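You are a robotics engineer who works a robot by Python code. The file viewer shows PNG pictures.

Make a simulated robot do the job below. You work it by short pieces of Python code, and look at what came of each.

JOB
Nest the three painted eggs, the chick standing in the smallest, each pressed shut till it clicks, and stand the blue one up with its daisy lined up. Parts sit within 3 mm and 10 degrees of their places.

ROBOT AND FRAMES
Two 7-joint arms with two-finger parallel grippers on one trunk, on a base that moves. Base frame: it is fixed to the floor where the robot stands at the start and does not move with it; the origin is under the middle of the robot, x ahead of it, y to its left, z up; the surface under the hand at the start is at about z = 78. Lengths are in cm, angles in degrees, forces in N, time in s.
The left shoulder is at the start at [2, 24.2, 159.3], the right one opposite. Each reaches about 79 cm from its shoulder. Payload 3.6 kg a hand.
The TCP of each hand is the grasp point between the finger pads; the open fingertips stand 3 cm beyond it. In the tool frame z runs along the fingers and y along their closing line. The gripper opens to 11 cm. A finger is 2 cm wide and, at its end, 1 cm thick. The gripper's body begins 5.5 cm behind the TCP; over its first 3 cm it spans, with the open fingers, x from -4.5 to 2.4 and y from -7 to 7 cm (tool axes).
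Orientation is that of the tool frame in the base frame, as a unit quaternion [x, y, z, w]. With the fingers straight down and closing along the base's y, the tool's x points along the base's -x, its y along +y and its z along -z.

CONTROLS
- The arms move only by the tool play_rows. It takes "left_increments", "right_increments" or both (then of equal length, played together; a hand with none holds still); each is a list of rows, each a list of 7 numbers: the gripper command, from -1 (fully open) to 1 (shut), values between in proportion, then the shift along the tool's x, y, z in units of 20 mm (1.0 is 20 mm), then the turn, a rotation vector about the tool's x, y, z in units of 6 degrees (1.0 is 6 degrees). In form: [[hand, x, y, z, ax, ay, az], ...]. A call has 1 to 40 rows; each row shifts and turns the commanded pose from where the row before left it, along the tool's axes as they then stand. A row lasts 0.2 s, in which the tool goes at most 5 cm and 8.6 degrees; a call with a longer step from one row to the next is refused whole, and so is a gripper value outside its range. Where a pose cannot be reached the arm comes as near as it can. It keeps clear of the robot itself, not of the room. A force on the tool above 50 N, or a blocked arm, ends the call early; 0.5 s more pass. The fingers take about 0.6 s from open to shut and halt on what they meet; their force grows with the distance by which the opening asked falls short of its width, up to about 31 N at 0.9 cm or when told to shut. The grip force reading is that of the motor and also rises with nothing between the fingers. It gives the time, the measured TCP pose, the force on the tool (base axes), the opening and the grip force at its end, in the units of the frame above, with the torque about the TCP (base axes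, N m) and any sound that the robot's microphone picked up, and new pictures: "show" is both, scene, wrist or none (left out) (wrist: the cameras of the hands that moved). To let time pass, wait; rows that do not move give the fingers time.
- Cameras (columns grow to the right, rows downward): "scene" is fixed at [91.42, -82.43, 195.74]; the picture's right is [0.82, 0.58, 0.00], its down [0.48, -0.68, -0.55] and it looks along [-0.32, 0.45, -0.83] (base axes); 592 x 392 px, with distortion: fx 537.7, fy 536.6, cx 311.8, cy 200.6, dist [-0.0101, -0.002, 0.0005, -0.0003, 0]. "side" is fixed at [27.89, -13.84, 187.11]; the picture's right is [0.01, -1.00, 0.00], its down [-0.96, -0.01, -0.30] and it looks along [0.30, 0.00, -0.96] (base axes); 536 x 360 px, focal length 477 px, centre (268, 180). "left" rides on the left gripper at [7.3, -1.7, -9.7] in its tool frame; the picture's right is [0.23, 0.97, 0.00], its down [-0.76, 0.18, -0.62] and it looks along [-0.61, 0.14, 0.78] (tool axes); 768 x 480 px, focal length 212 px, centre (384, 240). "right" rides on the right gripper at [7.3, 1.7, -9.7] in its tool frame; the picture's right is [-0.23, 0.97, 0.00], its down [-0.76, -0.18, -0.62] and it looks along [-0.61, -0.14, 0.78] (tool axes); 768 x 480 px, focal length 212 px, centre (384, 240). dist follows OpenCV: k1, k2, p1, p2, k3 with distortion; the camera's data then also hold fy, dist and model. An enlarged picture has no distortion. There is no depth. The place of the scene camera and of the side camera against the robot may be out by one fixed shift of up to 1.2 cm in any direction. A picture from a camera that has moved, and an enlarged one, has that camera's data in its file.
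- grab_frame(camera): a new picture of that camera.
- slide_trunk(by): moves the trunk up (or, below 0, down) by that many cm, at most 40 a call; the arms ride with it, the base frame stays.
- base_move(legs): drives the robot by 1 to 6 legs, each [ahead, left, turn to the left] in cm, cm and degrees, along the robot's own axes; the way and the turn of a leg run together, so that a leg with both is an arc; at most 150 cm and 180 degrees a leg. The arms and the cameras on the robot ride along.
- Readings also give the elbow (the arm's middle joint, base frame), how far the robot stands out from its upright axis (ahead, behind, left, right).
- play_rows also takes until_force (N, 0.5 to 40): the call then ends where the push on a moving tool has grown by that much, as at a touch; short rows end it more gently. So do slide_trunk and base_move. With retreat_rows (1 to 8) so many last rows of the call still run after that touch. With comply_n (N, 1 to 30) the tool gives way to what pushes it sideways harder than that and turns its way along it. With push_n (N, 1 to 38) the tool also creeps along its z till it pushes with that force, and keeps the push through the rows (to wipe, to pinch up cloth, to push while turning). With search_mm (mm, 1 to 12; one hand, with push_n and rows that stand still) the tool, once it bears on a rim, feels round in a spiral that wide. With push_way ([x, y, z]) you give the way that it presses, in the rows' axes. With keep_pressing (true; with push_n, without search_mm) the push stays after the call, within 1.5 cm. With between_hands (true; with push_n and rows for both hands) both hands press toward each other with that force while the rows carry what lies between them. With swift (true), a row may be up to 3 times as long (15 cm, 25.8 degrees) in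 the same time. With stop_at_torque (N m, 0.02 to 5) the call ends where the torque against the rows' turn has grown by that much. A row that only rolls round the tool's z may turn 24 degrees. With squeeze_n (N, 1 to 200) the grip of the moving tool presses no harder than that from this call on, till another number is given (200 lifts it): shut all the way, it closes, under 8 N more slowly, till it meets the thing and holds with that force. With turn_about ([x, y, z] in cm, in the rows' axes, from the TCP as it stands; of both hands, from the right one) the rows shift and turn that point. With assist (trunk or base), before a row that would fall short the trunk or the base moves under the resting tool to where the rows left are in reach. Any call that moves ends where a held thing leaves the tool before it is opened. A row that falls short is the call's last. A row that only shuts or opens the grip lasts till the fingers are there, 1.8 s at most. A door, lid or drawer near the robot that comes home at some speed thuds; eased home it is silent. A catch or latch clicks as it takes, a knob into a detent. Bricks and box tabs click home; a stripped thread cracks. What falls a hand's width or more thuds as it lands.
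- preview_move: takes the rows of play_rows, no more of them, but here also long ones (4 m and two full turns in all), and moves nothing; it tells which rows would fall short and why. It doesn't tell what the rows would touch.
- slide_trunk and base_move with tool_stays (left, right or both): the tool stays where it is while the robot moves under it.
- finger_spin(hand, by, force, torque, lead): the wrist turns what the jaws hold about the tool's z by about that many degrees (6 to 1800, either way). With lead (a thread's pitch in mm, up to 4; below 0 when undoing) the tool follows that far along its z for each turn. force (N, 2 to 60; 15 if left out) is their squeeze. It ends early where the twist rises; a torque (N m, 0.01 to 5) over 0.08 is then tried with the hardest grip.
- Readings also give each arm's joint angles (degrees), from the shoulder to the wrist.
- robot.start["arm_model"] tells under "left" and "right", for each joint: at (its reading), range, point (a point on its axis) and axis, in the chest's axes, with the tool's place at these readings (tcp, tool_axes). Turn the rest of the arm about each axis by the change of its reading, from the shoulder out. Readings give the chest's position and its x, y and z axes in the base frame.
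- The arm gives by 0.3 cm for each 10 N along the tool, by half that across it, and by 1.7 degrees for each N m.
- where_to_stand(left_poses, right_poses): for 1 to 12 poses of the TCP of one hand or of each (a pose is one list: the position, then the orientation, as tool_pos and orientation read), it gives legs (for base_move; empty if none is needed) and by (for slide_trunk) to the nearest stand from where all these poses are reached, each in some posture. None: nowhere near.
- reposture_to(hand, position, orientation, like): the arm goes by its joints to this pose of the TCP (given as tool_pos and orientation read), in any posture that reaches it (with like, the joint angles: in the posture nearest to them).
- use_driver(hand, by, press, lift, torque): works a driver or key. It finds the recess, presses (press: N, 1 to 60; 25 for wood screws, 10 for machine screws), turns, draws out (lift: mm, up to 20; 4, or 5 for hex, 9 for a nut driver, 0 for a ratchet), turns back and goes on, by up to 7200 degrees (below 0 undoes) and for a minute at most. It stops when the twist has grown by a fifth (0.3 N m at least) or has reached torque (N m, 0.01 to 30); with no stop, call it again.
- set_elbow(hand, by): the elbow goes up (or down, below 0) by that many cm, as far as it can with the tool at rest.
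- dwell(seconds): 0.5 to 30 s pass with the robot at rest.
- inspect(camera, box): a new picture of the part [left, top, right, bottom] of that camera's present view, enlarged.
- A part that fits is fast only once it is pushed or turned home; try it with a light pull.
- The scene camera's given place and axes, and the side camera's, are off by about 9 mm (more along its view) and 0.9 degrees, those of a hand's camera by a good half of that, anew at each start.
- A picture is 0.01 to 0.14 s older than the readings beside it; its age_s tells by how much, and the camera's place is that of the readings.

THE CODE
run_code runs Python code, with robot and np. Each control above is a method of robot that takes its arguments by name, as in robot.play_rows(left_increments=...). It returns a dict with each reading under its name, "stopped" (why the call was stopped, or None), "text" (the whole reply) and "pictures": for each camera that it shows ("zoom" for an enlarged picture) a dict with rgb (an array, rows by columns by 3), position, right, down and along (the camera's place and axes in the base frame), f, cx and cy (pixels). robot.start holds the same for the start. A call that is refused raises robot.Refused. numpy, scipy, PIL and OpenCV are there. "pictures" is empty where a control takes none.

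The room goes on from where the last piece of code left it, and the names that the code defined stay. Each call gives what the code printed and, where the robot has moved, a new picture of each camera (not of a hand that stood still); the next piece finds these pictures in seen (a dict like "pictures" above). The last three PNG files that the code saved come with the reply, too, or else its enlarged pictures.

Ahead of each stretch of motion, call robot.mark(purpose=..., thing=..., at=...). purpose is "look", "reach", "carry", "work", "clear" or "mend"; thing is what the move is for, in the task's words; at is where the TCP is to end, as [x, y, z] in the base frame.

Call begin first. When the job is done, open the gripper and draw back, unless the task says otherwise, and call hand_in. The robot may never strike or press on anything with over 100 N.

Request:
begin()

```text
The code runs in /workdir/runs/start0.
time_s: 0.0
left_tool_pos: [34.76, -2.3, 114.13]
left_orientation: [0.0, 1.0, 0.001, 0.0]
left_force: [-0.3, 0.3, -0.8]
left_wrist_torque: [0.0, -0.01, 0.02]
left_gripper_width: 10.99
left_gripper_force: 0.1
left_joint angles: [20.4, -6.9, -45.6, 80.6, 53.0, -123.8, 90.0]
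left_elbow: [14.56, 18.54, 131.16]
right_tool_pos: [34.43, -45.43, 114.06]
right_orientation: [-0.001, 1.0, -0.001, 0.0]
right_force: [0.8, -0.5, 1.1]
right_wrist_torque: [-0.01, -0.04, 0.0]
right_gripper_width: 11.0
right_gripper_force: 0.1
right_joint angles: [12.6, 61.2, -35.2, 89.7, 84.8, -84.8, 41.3]
right_elbow: [7.91, -50.81, 143.54]
trunk travel left (down, up): [-70.6, 5.7]
robot x, y, heading: [0.29, 0.23, 0.0]
stands out: [40.3, 27.0, 30.1, 57.8]
chest position: [0.2, -0.08, 159.33]
chest axes: [[1.0, 0.0, -0.0013], [0.0, 1.0, 0.0002], [0.0013, -0.0002, 1.0]]
at 0 s; pictures: scene, right, left, side
```

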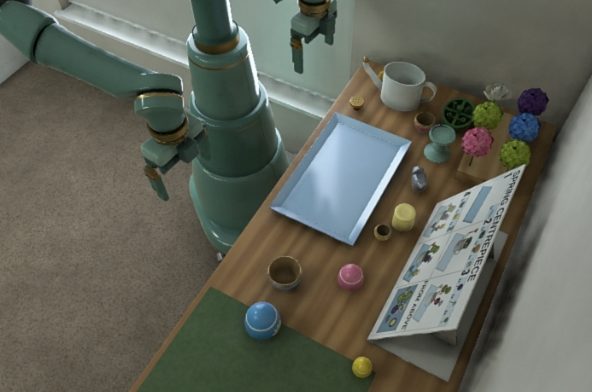

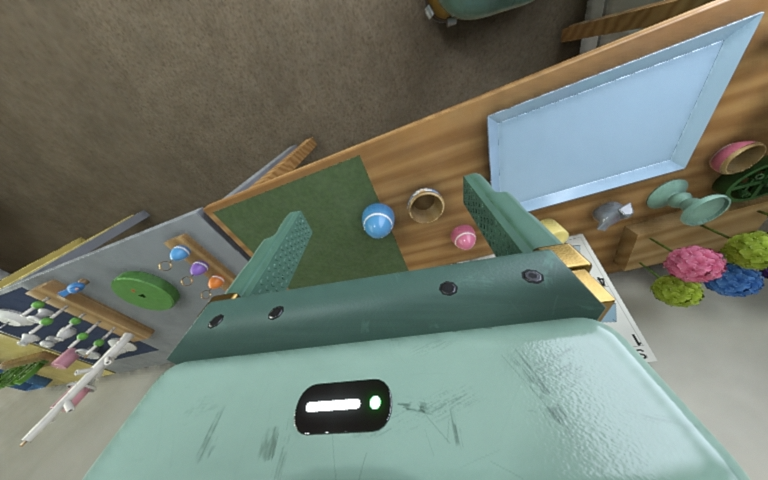

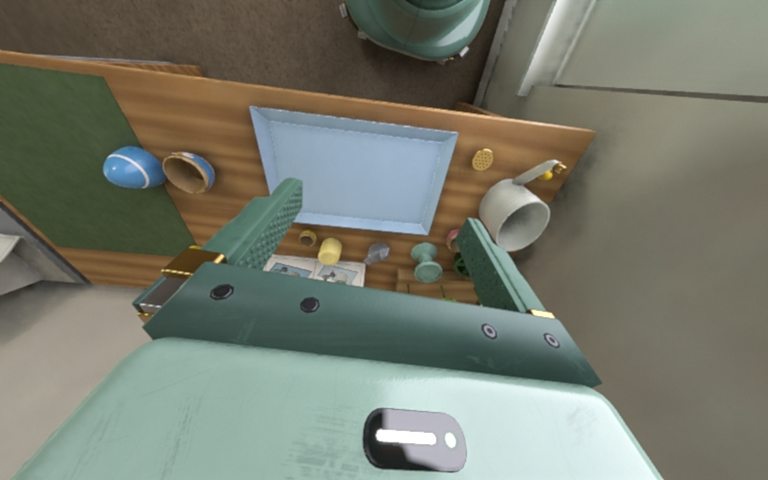

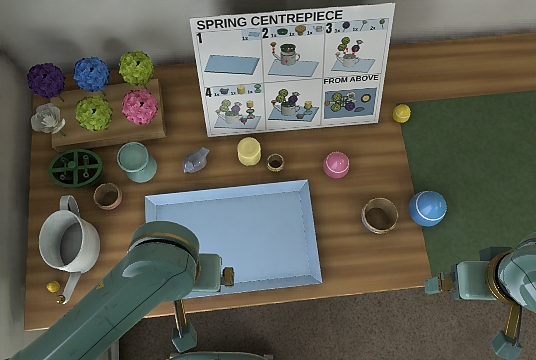

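```python
import numpy as np, cv2, os
from PIL import Image
print(robot.start.keys())
print(robot.start['text'])
for k,v in robot.start['pictures'].items():
    print(k,{kk:(vv if kk!='rgb' else vv.shape) for kk,vv in v.items()})
print(robot.start['arm_model'])
def save(p,name):
    Image.fromarray(np.asarray(p['rgb']).astype(np.uint8)).save(name)
r=robot.inspect(camera='side',box=[180,0,410,145]); save(r['pictures']['zoom'],'a.png'); print(r['text'])
print({kk:(vv if kk!='rgb' else vv.shape) for kk,vv in r['pictures']['zoom'].items()})
r=robot.inspect(camera='side',box=[300,90,480,250]); save(r['pictures']['zoom'],'b.png')
r=robot.inspect(camera='side',box=[20,130,220,320]); save(r['pictures']['zoom'],'c.png')
```

```text
dict_keys(['stopped', 'text', 'time_s', 'left_tool_pos', 'left_orientation', 'left_force', 'left_wrist_torque', 'left_gripper_width', 'left_gripper_force', 'left_joint angles', 'left_elbow', 'right_tool_pos', 'right_orientation', 'right_force', 'right_wrist_torque', 'right_gripper_width', 'right_gripper_force', 'right_joint angles', 'right_elbow', 'trunk travel left (down, up)', 'robot x, y, heading', 'stands out', 'chest position', 'chest axes', 'pictures', 'arm_model'])
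time_s: 0.0
left_tool_pos: [34.76, -2.3, 114.13]
left_orientation: [0.0, 1.0, 0.001, 0.0]
left_force: [-0.3, 0.3, -0.8]
left_wrist_torque: [0.0, -0.01, 0.02]
left_gripper_width: 10.99
left_gripper_force: 0.1
left_joint angles: [20.4, -6.9, -45.6, 80.6, 53.0, -123.8, 90.0]
left_elbow: [14.56, 18.54, 131.16]
right_tool_pos: [34.43, -45.43, 114.06]
right_orientation: [-0.001, 1.0, -0.001, 0.0]
right_force: [0.8, -0.5, 1.1]
right_wrist_torque: [-0.01, -0.04, 0.0]
right_gripper_width: 11.0
right_gripper_force: 0.1
right_joint angles: [12.6, 61.2, -35.2, 89.7, 84.8, -84.8, 41.3]
right_elbow: [7.91, -50.81, 143.54]
trunk travel left (down, up): [-70.6, 5.7]
robot x, y, heading: [0.29, 0.23, 0.0]
stands out: [40.3, 27.0, 30.1, 57.8]
chest position: [0.2, -0.08, 159.33]
chest axes: [[1.0, 0.0, -0.0013], [0.0, 1.0, 0.0002], [0.0013, -0.0002, 1.0]]
scene {'position': array([ 91.42, -82.43, 195.74]), 'right': array([0.8156, 0.5787, 0.    ]), 'down': array([ 0.4819, -0.6792, -0.5536]), 'along': array([-0.3203,  0.4515, -0.8328]), 'f': 537.7, 'cx': 311.8, 'cy': 200.6, 'fy': 536.6, 'dist': array([-0.0101, -0.002 ,  0.0005, -0.0003,  0.    ]), 'model': 'radial', 'age_s': 0.047, 'rgb': (392, 592, 3)}
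right {'position': array([ 27.03, -43.78, 123.86]), 'right': array([2.272e-01, 9.739e-01, 3.000e-04]), 'down': array([ 0.7613, -0.1778,  0.6235]), 'along': array([ 0.6072, -0.1414, -0.7819]), 'f': 211.8, 'cx': 384.0, 'cy': 240.0, 'age_s': 0.049, 'rgb': (480, 768, 3)}
left {'position': array([ 27.5 ,  -3.99, 123.82]), 'right': array([-2.272e-01,  9.738e-01, -7.000e-04]), 'down': array([0.7615, 0.1782, 0.6232]), 'along': array([ 0.607 ,  0.1411, -0.782 ]), 'f': 211.8, 'cx': 384.0, 'cy': 240.0, 'age_s': 0.03, 'rgb': (480, 768, 3)}
side {'position': array([ 27.89, -13.84, 187.11]), 'right': array([ 0.0116, -0.9999,  0.    ]), 'down': array([-0.9552, -0.0111, -0.2958]), 'along': array([ 0.2957,  0.0034, -0.9553]), 'f': 477.4, 'cx': 268.0, 'cy': 180.0, 'age_s': 0.085, 'rgb': (360, 536, 3)}
{'left': {'at': [20.37, -6.9, -45.63, 80.56, 53.02, -123.79, 90.01], 'range': [[-66.0, 170.0], [-23.0, 147.0], [-147.0, 147.0], [2.0, 144.0], [-164.0, 164.0], [-164.0, 164.0], [-172.0, 172.0]], 'point': [[1.96, 17.41, 0.02], [1.96, 24.21, 0.02], [5.19, 23.08, -8.69], [14.57, 18.39, -28.07], [21.47, 11.75, -29.36], [34.67, -2.35, -26.09], [34.68, -2.35, -31.59]], 'axis': [[0.0, -1.0, 0.0002], [0.9374, 0.0001, 0.3483], [-0.3458, 0.1203, 0.9306], [-0.6993, -0.6943, -0.1701], [-0.6739, 0.7197, -0.1671], [-0.8662, -0.0001, 0.4997], [-0.0006, -0.0002, 1.0]], 'slides': [False, False, False, False, False, False, False], 'tcp': [34.68, -2.34, -45.09], 'tool_axes': [[-1.0, -0.0001, -0.0006], [-0.0001, 1.0, 0.0002], [0.0006, 0.0002, -1.0]]}, 'right': {'at': [12.61, 61.19, -35.23, 89.75, 84.85, -84.84, 41.31], 'range': [[-66.0, 170.0], [-23.0, 147.0], [-147.0, 147.0], [2.0, 144.0], [-164.0, 164.0], [-164.0, 164.0], [-172.0, 172.0]], 'point': [[1.96, -17.33, 0.03], [1.96, -24.13, 0.03], [2.94, -32.34, -4.37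], [7.89, -50.66, -15.55], [16.55, -50.7, -19.84], [34.34, -45.33, -26.04], [34.34, -45.34, -31.54]], 'axis': [[0.0, -1.0, 0.0002], [-0.9758, -0.0001, -0.2186], [0.1054, -0.8763, -0.4701], [0.4064, -0.3935, 0.8246], [0.9081, 0.2741, -0.3168], [0.5732, -0.6503, -0.4985], [0.0013, -0.0014, -1.0]], 'slides': [False, False, False, False, False, False, False], 'tcp': [34.36, -45.36, -45.04], 'tool_axes': [[-1.0, -0.0014, -0.0013], [-0.0014, 1.0, -0.0014], [0.0013, -0.0014, -1.0]]}}
2.33 times; it has an f, cx and cy of its own
{'position': array([ 27.89, -13.84, 187.11]), 'right': array([ 0.0116, -0.9999,  0.    ]), 'down': array([-0.9552, -0.0111, -0.2958]), 'along': array([ 0.2957,  0.0034, -0.9553]), 'f': 1112.5, 'cx': 205.1, 'cy': 419.5, 'age_s': 0.085, 'rgb': (360, 536, 3)}
at 0 s; pictures: a.png, b.png, c.png
```

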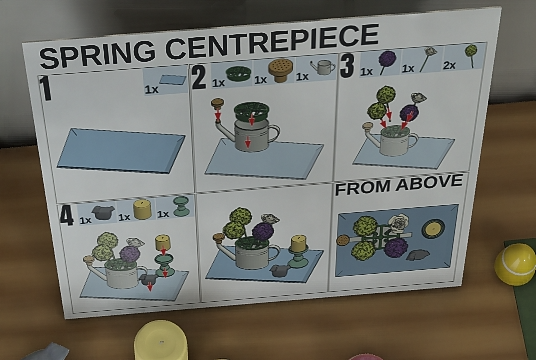

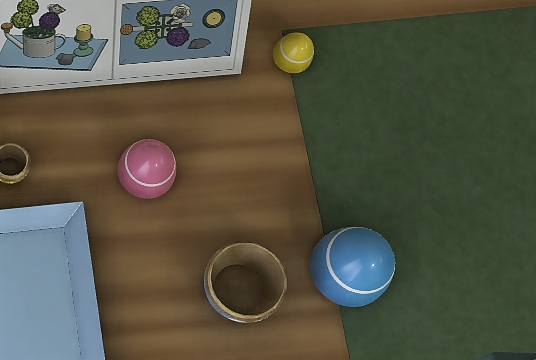

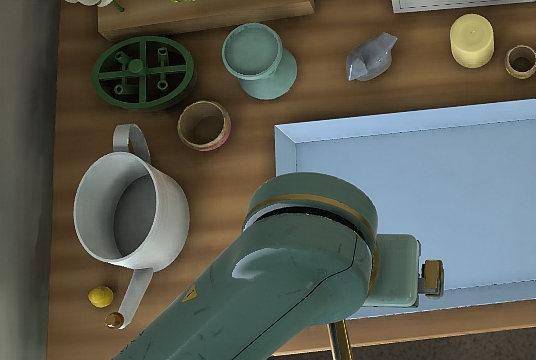

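```python
Z={}
def zoom(cam,cx,cy,w,name=None,h=None):
    asp={'side':360/536,'scene':392/592,'left':480/768,'right':480/768}[cam]
    h=h or w*asp
    r=robot.inspect(camera=cam,box=[int(round(cx-w/2)),int(round(cy-h/2)),int(round(cx+w/2)),int(round(cy+h/2))])
    p=r['pictures']['zoom']
    if name: Z[name]=p
    return p
def sheet(ps,name,cols=2):
    ims=[np.asarray(p['rgb'] if isinstance(p,dict) else p).astype(np.uint8) for p in ps]
    H=max(i.shape[0] for i in ims);W=max(i.shape[1] for i in ims)
    rows=(len(ims)+cols-1)//cols
    out=np.zeros((rows*H,cols*W,3),np.uint8)
    for k,i in enumerate(ims):
        out[(k//cols)*H:(k//cols)*H+i.shape[0],(k%cols)*W:(k%cols)*W+i.shape[1]]=i
    Image.fromarray(out).save(name)
sheet([zoom('side',58,285,80,'s_chick'),zoom('side',108,196,80,'s_pb'),zoom('side',270,160,80,'s_yb'),zoom('side',336,165,80,'s_pt'),zoom('side',402,113,80,'s_yt'),zoom('side',404,212,100,'s_b')],'a.png')
sheet([zoom('scene',372,80,90,'c_chick'),zoom('scene',425,122,90,'c_pb'),zoom('scene',388,228,90,'c_yb'),zoom('scene',351,276,90,'c_pt'),zoom('scene',362,362,90,'c_yt'),zoom('scene',275,298,140,'c_b')],'b.png')
sheet([zoom('left',540,178,100,'l_chick'),zoom('left',165,170,140,'l_b'),zoom('right',420,218,140,'r_b'),zoom('right',718,160,100,'r_pb')],'c.png')
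```

```text
at 0 s; pictures: a.png, b.png, c.png
```

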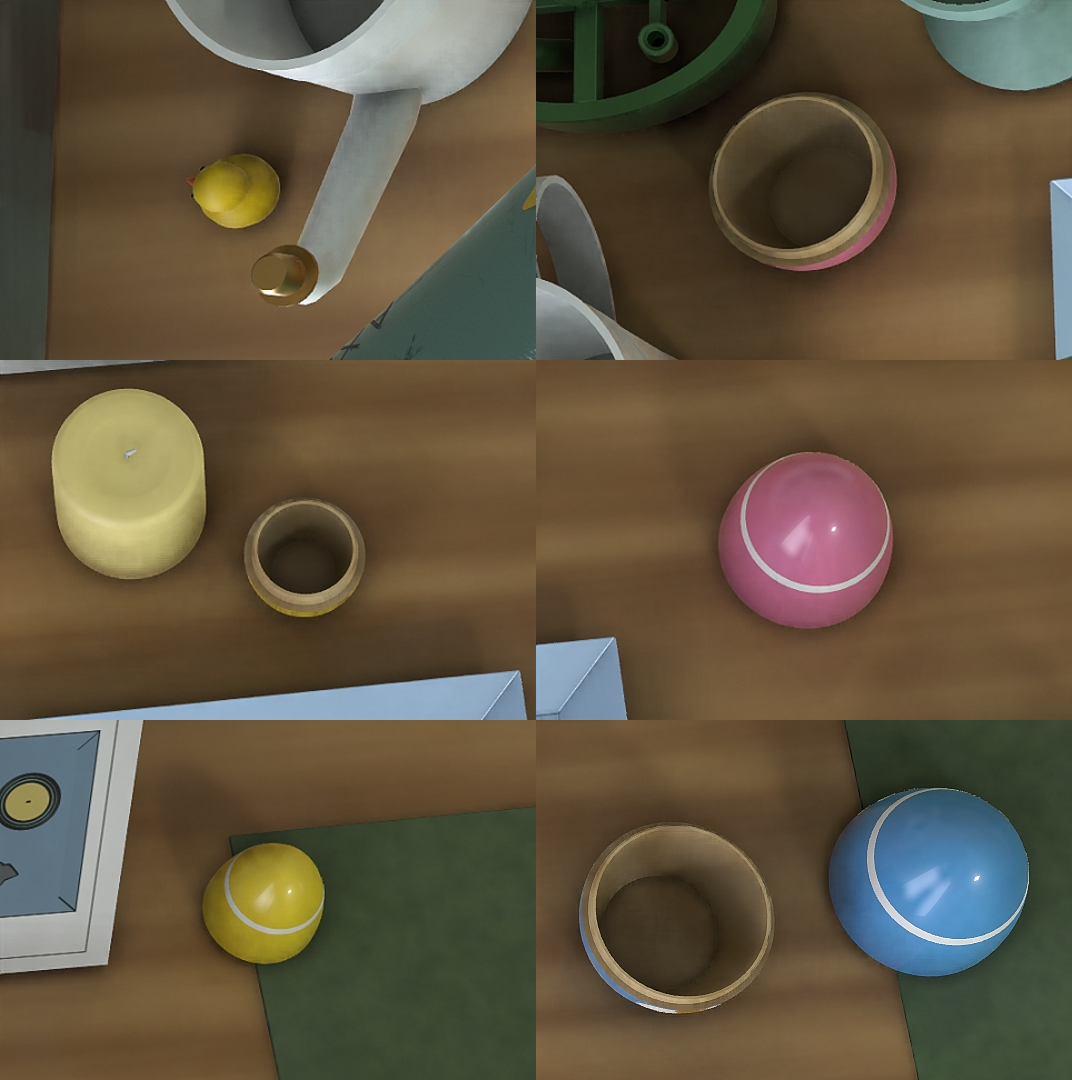

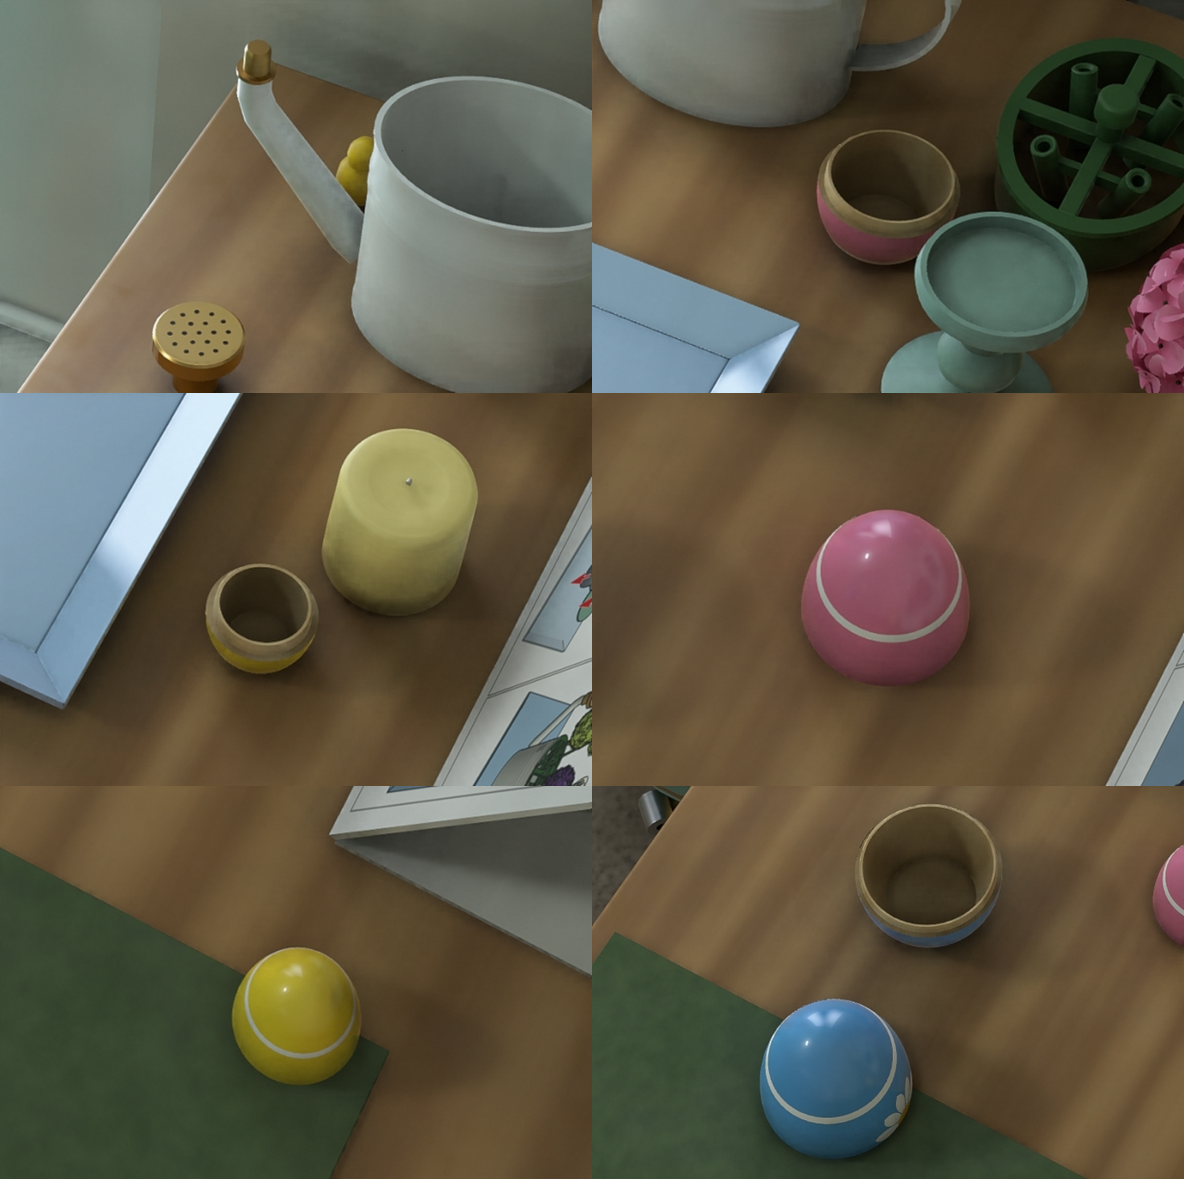

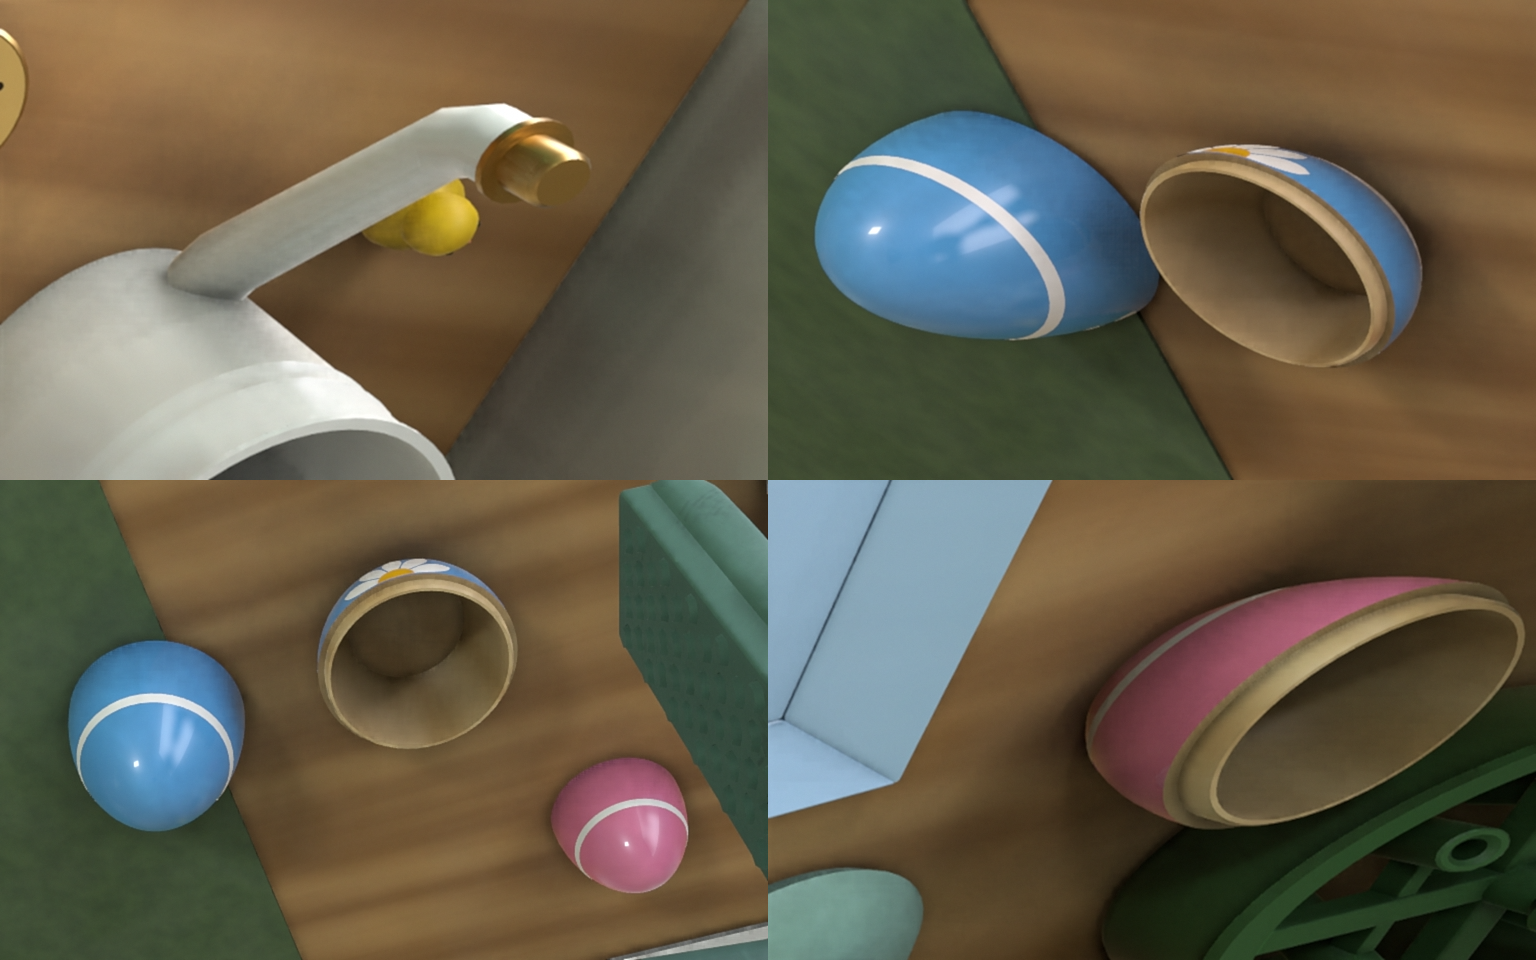

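```python
from scipy.spatial.transform import Rotation as Rot
from scipy.optimize import least_squares
import pickle
P0=robot.start['pictures']
def camR(p): 
    M=np.stack([p['right'],p['down'],p['along']],1)
    U,S,Vt=np.linalg.svd(M); return U@Vt
def ray(p,u,v):
    fy=p.get('fy',p['f'])
    x=(u-p['cx'])/p['f'];y=(v-p['cy'])/fy
    if 'dist' in p and p['dist'] is not None:
        K=np.array([[p['f'],0,p['cx']],[0,fy,p['cy']],[0,0,1]])
        x,y=cv2.undistortPoints(np.array([[[u,v]]],float),K,np.array(p['dist']))[0,0]
    d=camR(p)@np.array([x,y,1.]);return np.array(p['position'],float),d/np.linalg.norm(d)
def onz(p,u,v,z):
    o,d=ray(p,u,v);return o+d*(z-o[2])/d[2]
def proj(p,X):
    X=np.asarray(X,float)
    c=(X-p['position'])@camR(p)
    return np.stack([p['cx']+p['f']*c[...,0]/c[...,2],p['cy']+p.get('fy',p['f'])*c[...,1]/c[...,2]],-1)
def tri(obs):
    A=np.zeros((3,3));b=np.zeros(3);rs=[]
    for p,u,v in obs:
        o,d=ray(p,u,v);M=np.eye(3)-np.outer(d,d);A+=M;b+=M@o;rs.append((o,M))
    X=np.linalg.solve(A,b)
    return X.round(2),[round(float(np.linalg.norm(M@(X-o))),2) for o,M in rs]
np.set_printoptions(precision=2,suppress=True,linewidth=150)
print('spout tip',tri([(Z['s_chick'],268,272),(Z['c_chick'],257,46),(Z['l_chick'],563,183)]))
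print('chick head',tri([(Z['s_chick'],220,187),(Z['c_chick'],364,154),(Z['l_chick'],441,224)]))
print('pb rim',tri([(Z['s_pb'],799-536,176),(Z['c_pb'],894-592,175),(Z['r_pb'],1367-768,708-480)]))
print('yb rim',tri([(Z['s_yb'],305,552-360),(Z['c_yb'],263,605-392)]))
print('bb rim',tri([(Z['s_b'],681-536,913-720),(Z['c_b'],927-592,866-786),(Z['r_b'],418,666-480),(Z['l_b'],1262-768,265)]))
print('candle',tri([(Z['s_yb'],127,455-360),(Z['c_yb'],408,484-392)]))
s=P0['side']
for n,u,v in [('table corner',25,331),('table far left',28,80),('mat near',431,277),('mat far',395,100),('tray',146,196),('tray',307,180),('tray',321,283),('card l',208,136),('card r',381,123)]:
    print(n,onz(s,u,v,78))
print(Z['c_b']['rgb'].shape,Z['c_yb']['rgb'].shape,{k:v for k,v in Z['c_b'].items() if k!='rgb'})
sheet([zoom('side',146,197,60,'s1'),zoom('side',307,183,60,'s2'),zoom('side',319,281,60,'s3'),zoom('side',428,272,60,'s4'),zoom('side',31,328,60,'s5'),zoom('side',210,133,60,'s6')],'a.png')
sheet([zoom('scene',409,141,60,'c1'),zoom('scene',352,242,60,'c2'),zoom('scene',274,207,60,'c3'),zoom('scene',211,288,60,'c4'),zoom('scene',337,116,60,'c7'),zoom('scene',437,205,60,'c6')],'b.png')
sheet([zoom('left',428,233,80,'l1'),zoom('left',254,110,80,'l3'),zoom('left',455,135,80,'l7'),zoom('left',104,77,80,'l4'),zoom('left',590,133,80,'l5'),zoom('right',690,168,80,'r1'),zoom('right',492,118,80,'r3'),zoom('right',727,27,80,'r7'),zoom('right',360,156,80,'r4')],'c.png',3)
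```

```text
spout tip (array([33.15, 28.62, 87.26]), [0.29, 1.01, 0.82])
chick head (array([36.44, 34.6 , 77.97]), [0.33, 1.04, 0.88])
pb rim (array([56.97, 23.67, 79.87]), [0.26, 0.8, 0.59])
yb rim (array([ 66.22, -15.35,  77.81]), [0.19, 0.19])
bb rim (array([ 53.19, -39.88,  80.93]), [0.69, 0.34, 0.18, 0.46])
candle (array([68.69, -9.  , 80.77]), [0.29, 0.29])
table corner [26.61 39.1  78.  ]
table far left [87.74 48.26 78.  ]
mat near [ 39.24 -50.4   78.  ]
mat far [ 83.17 -45.25  78.  ]
tray [57.37 15.39 78.  ]
tray [ 61.78 -22.78  78.  ]
tray [ 37.63 -25.62  78.  ]
card l [72.84  1.46 78.  ]
card r [ 76.82 -41.35  78.  ]
(393, 592, 3) (393, 592, 3) {'position': array([ 91.42, -82.43, 195.74]), 'right': array([0.82, 0.58, 0.  ]), 'down': array([ 0.48, -0.68, -0.55]), 'along': array([-0.32,  0.45, -0.83]), 'f': 2271.0, 'cx': 451.4, 'cy': -216.1, 'age_s': 0.047}
at 0 s; pictures: a.png, b.png
```

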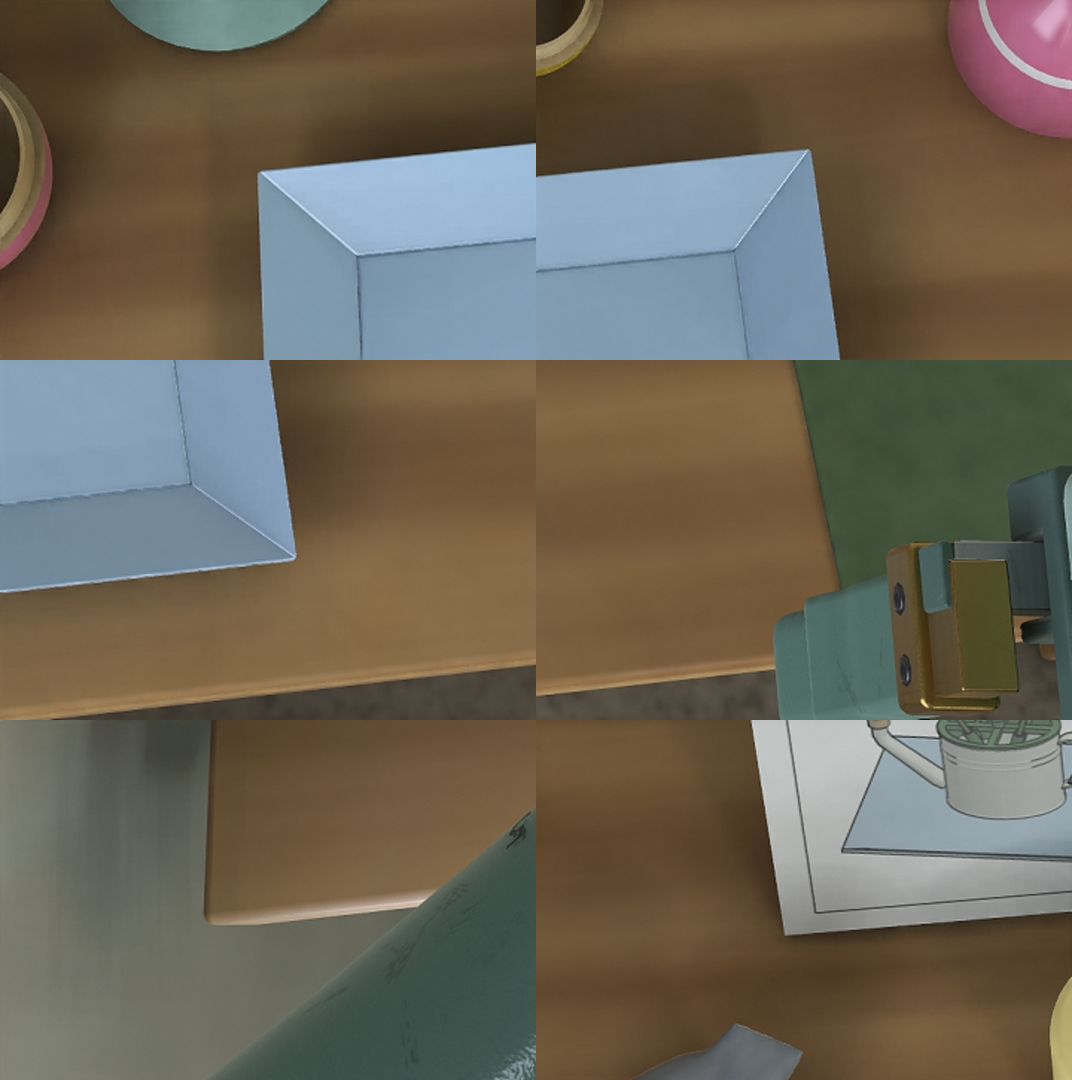

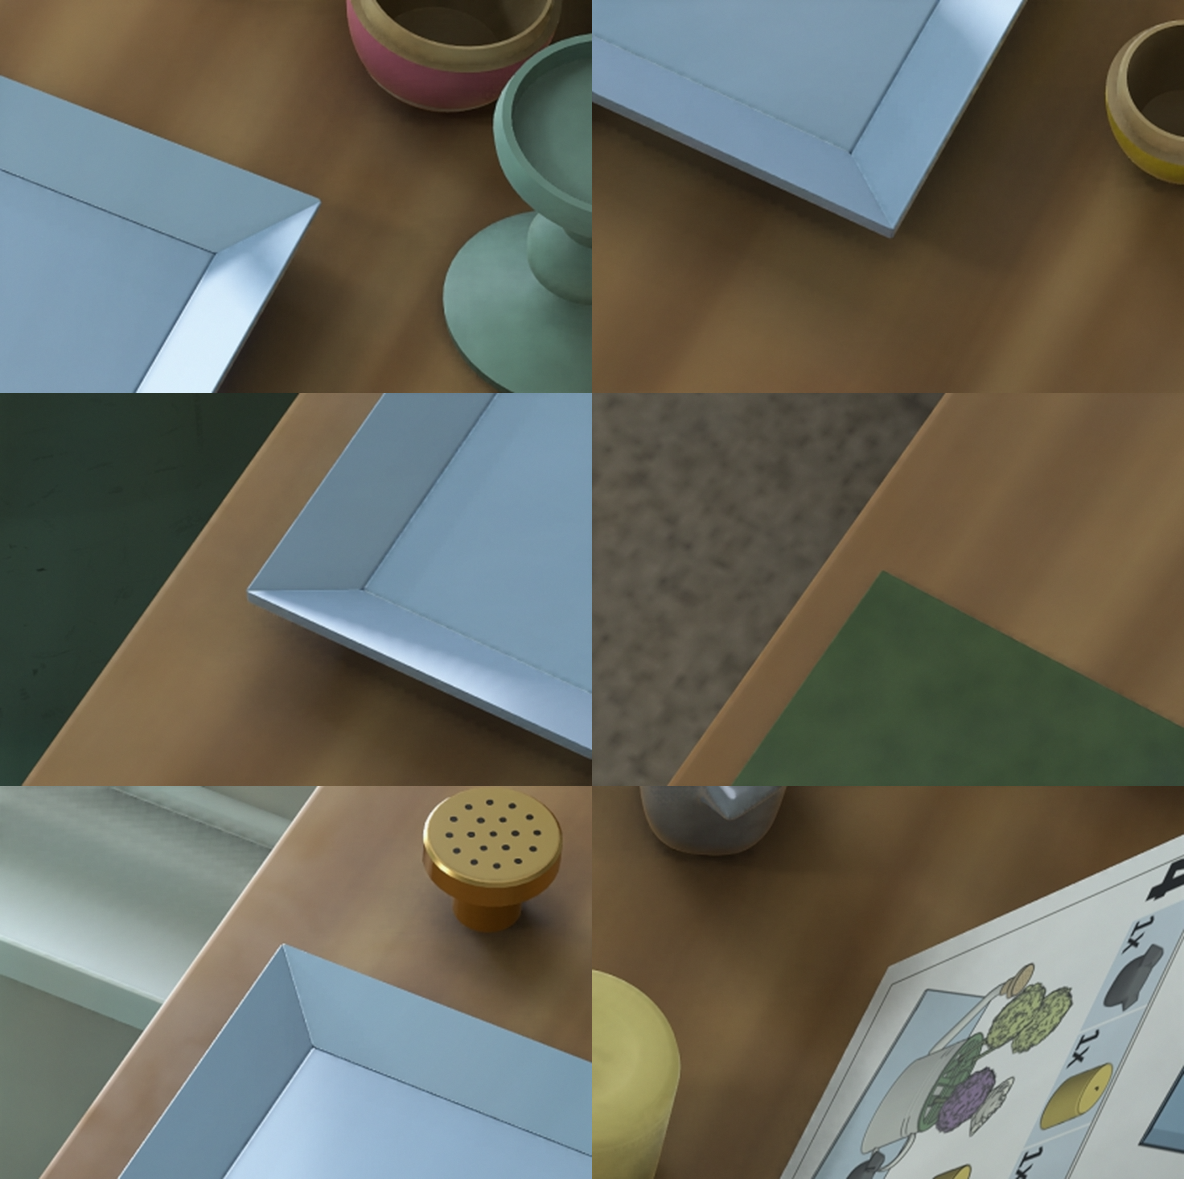

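View /workdir/runs/start0/c.png

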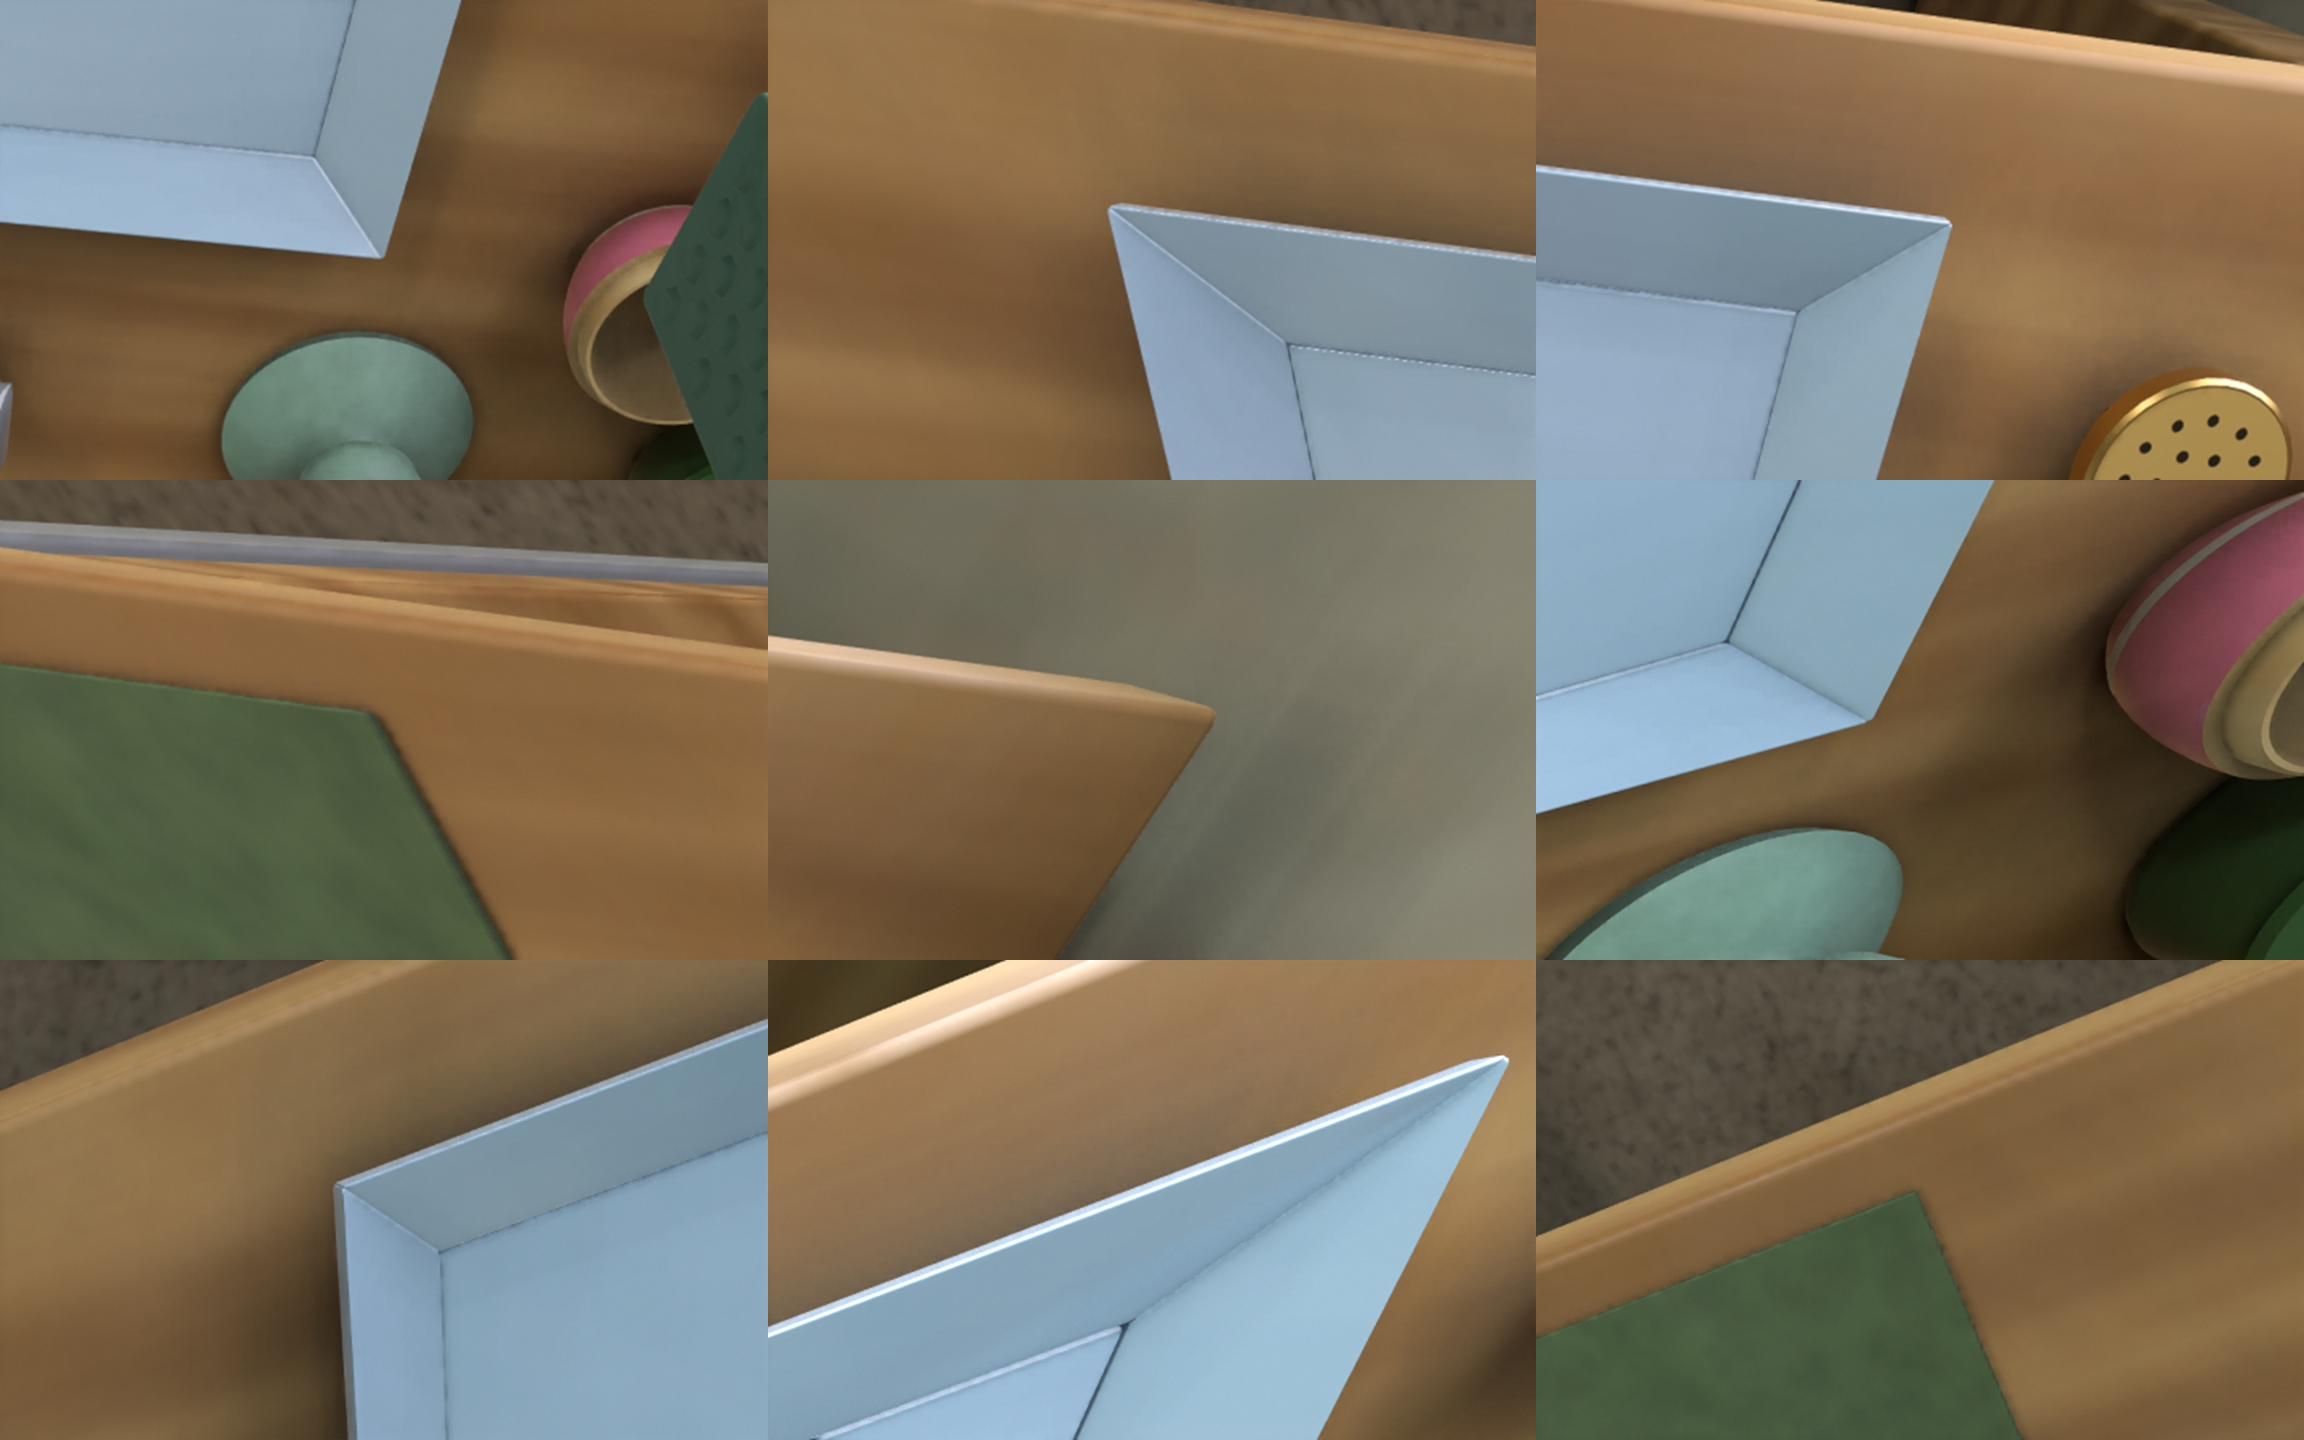

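```python
sheet([zoom('left',285,205,128,'lf1'),zoom('left',480,243,128,'lf2'),zoom('right',290,238,128,'rf1'),zoom('right',485,200,128,'rf2')],'a.png')
sheet([zoom('scene',310,50,90,'cf1'),zoom('scene',172,172,100,'cf2'),zoom('scene',372,338,60,'c8'),zoom('scene',521,168,60,'c9'),zoom('scene',457,330,60,'c10'),zoom('scene',356,104,60,'c11')],'b.png')
sheet([zoom('side',380,118,60,'s8'),zoom('side',192,22,60,'s9'),zoom('side',393,21,60,'s10'),zoom('side',76,165,70,'s12')],'c.png')
```

```text
at 0 s; pictures: a.png, b.png, c.png
```

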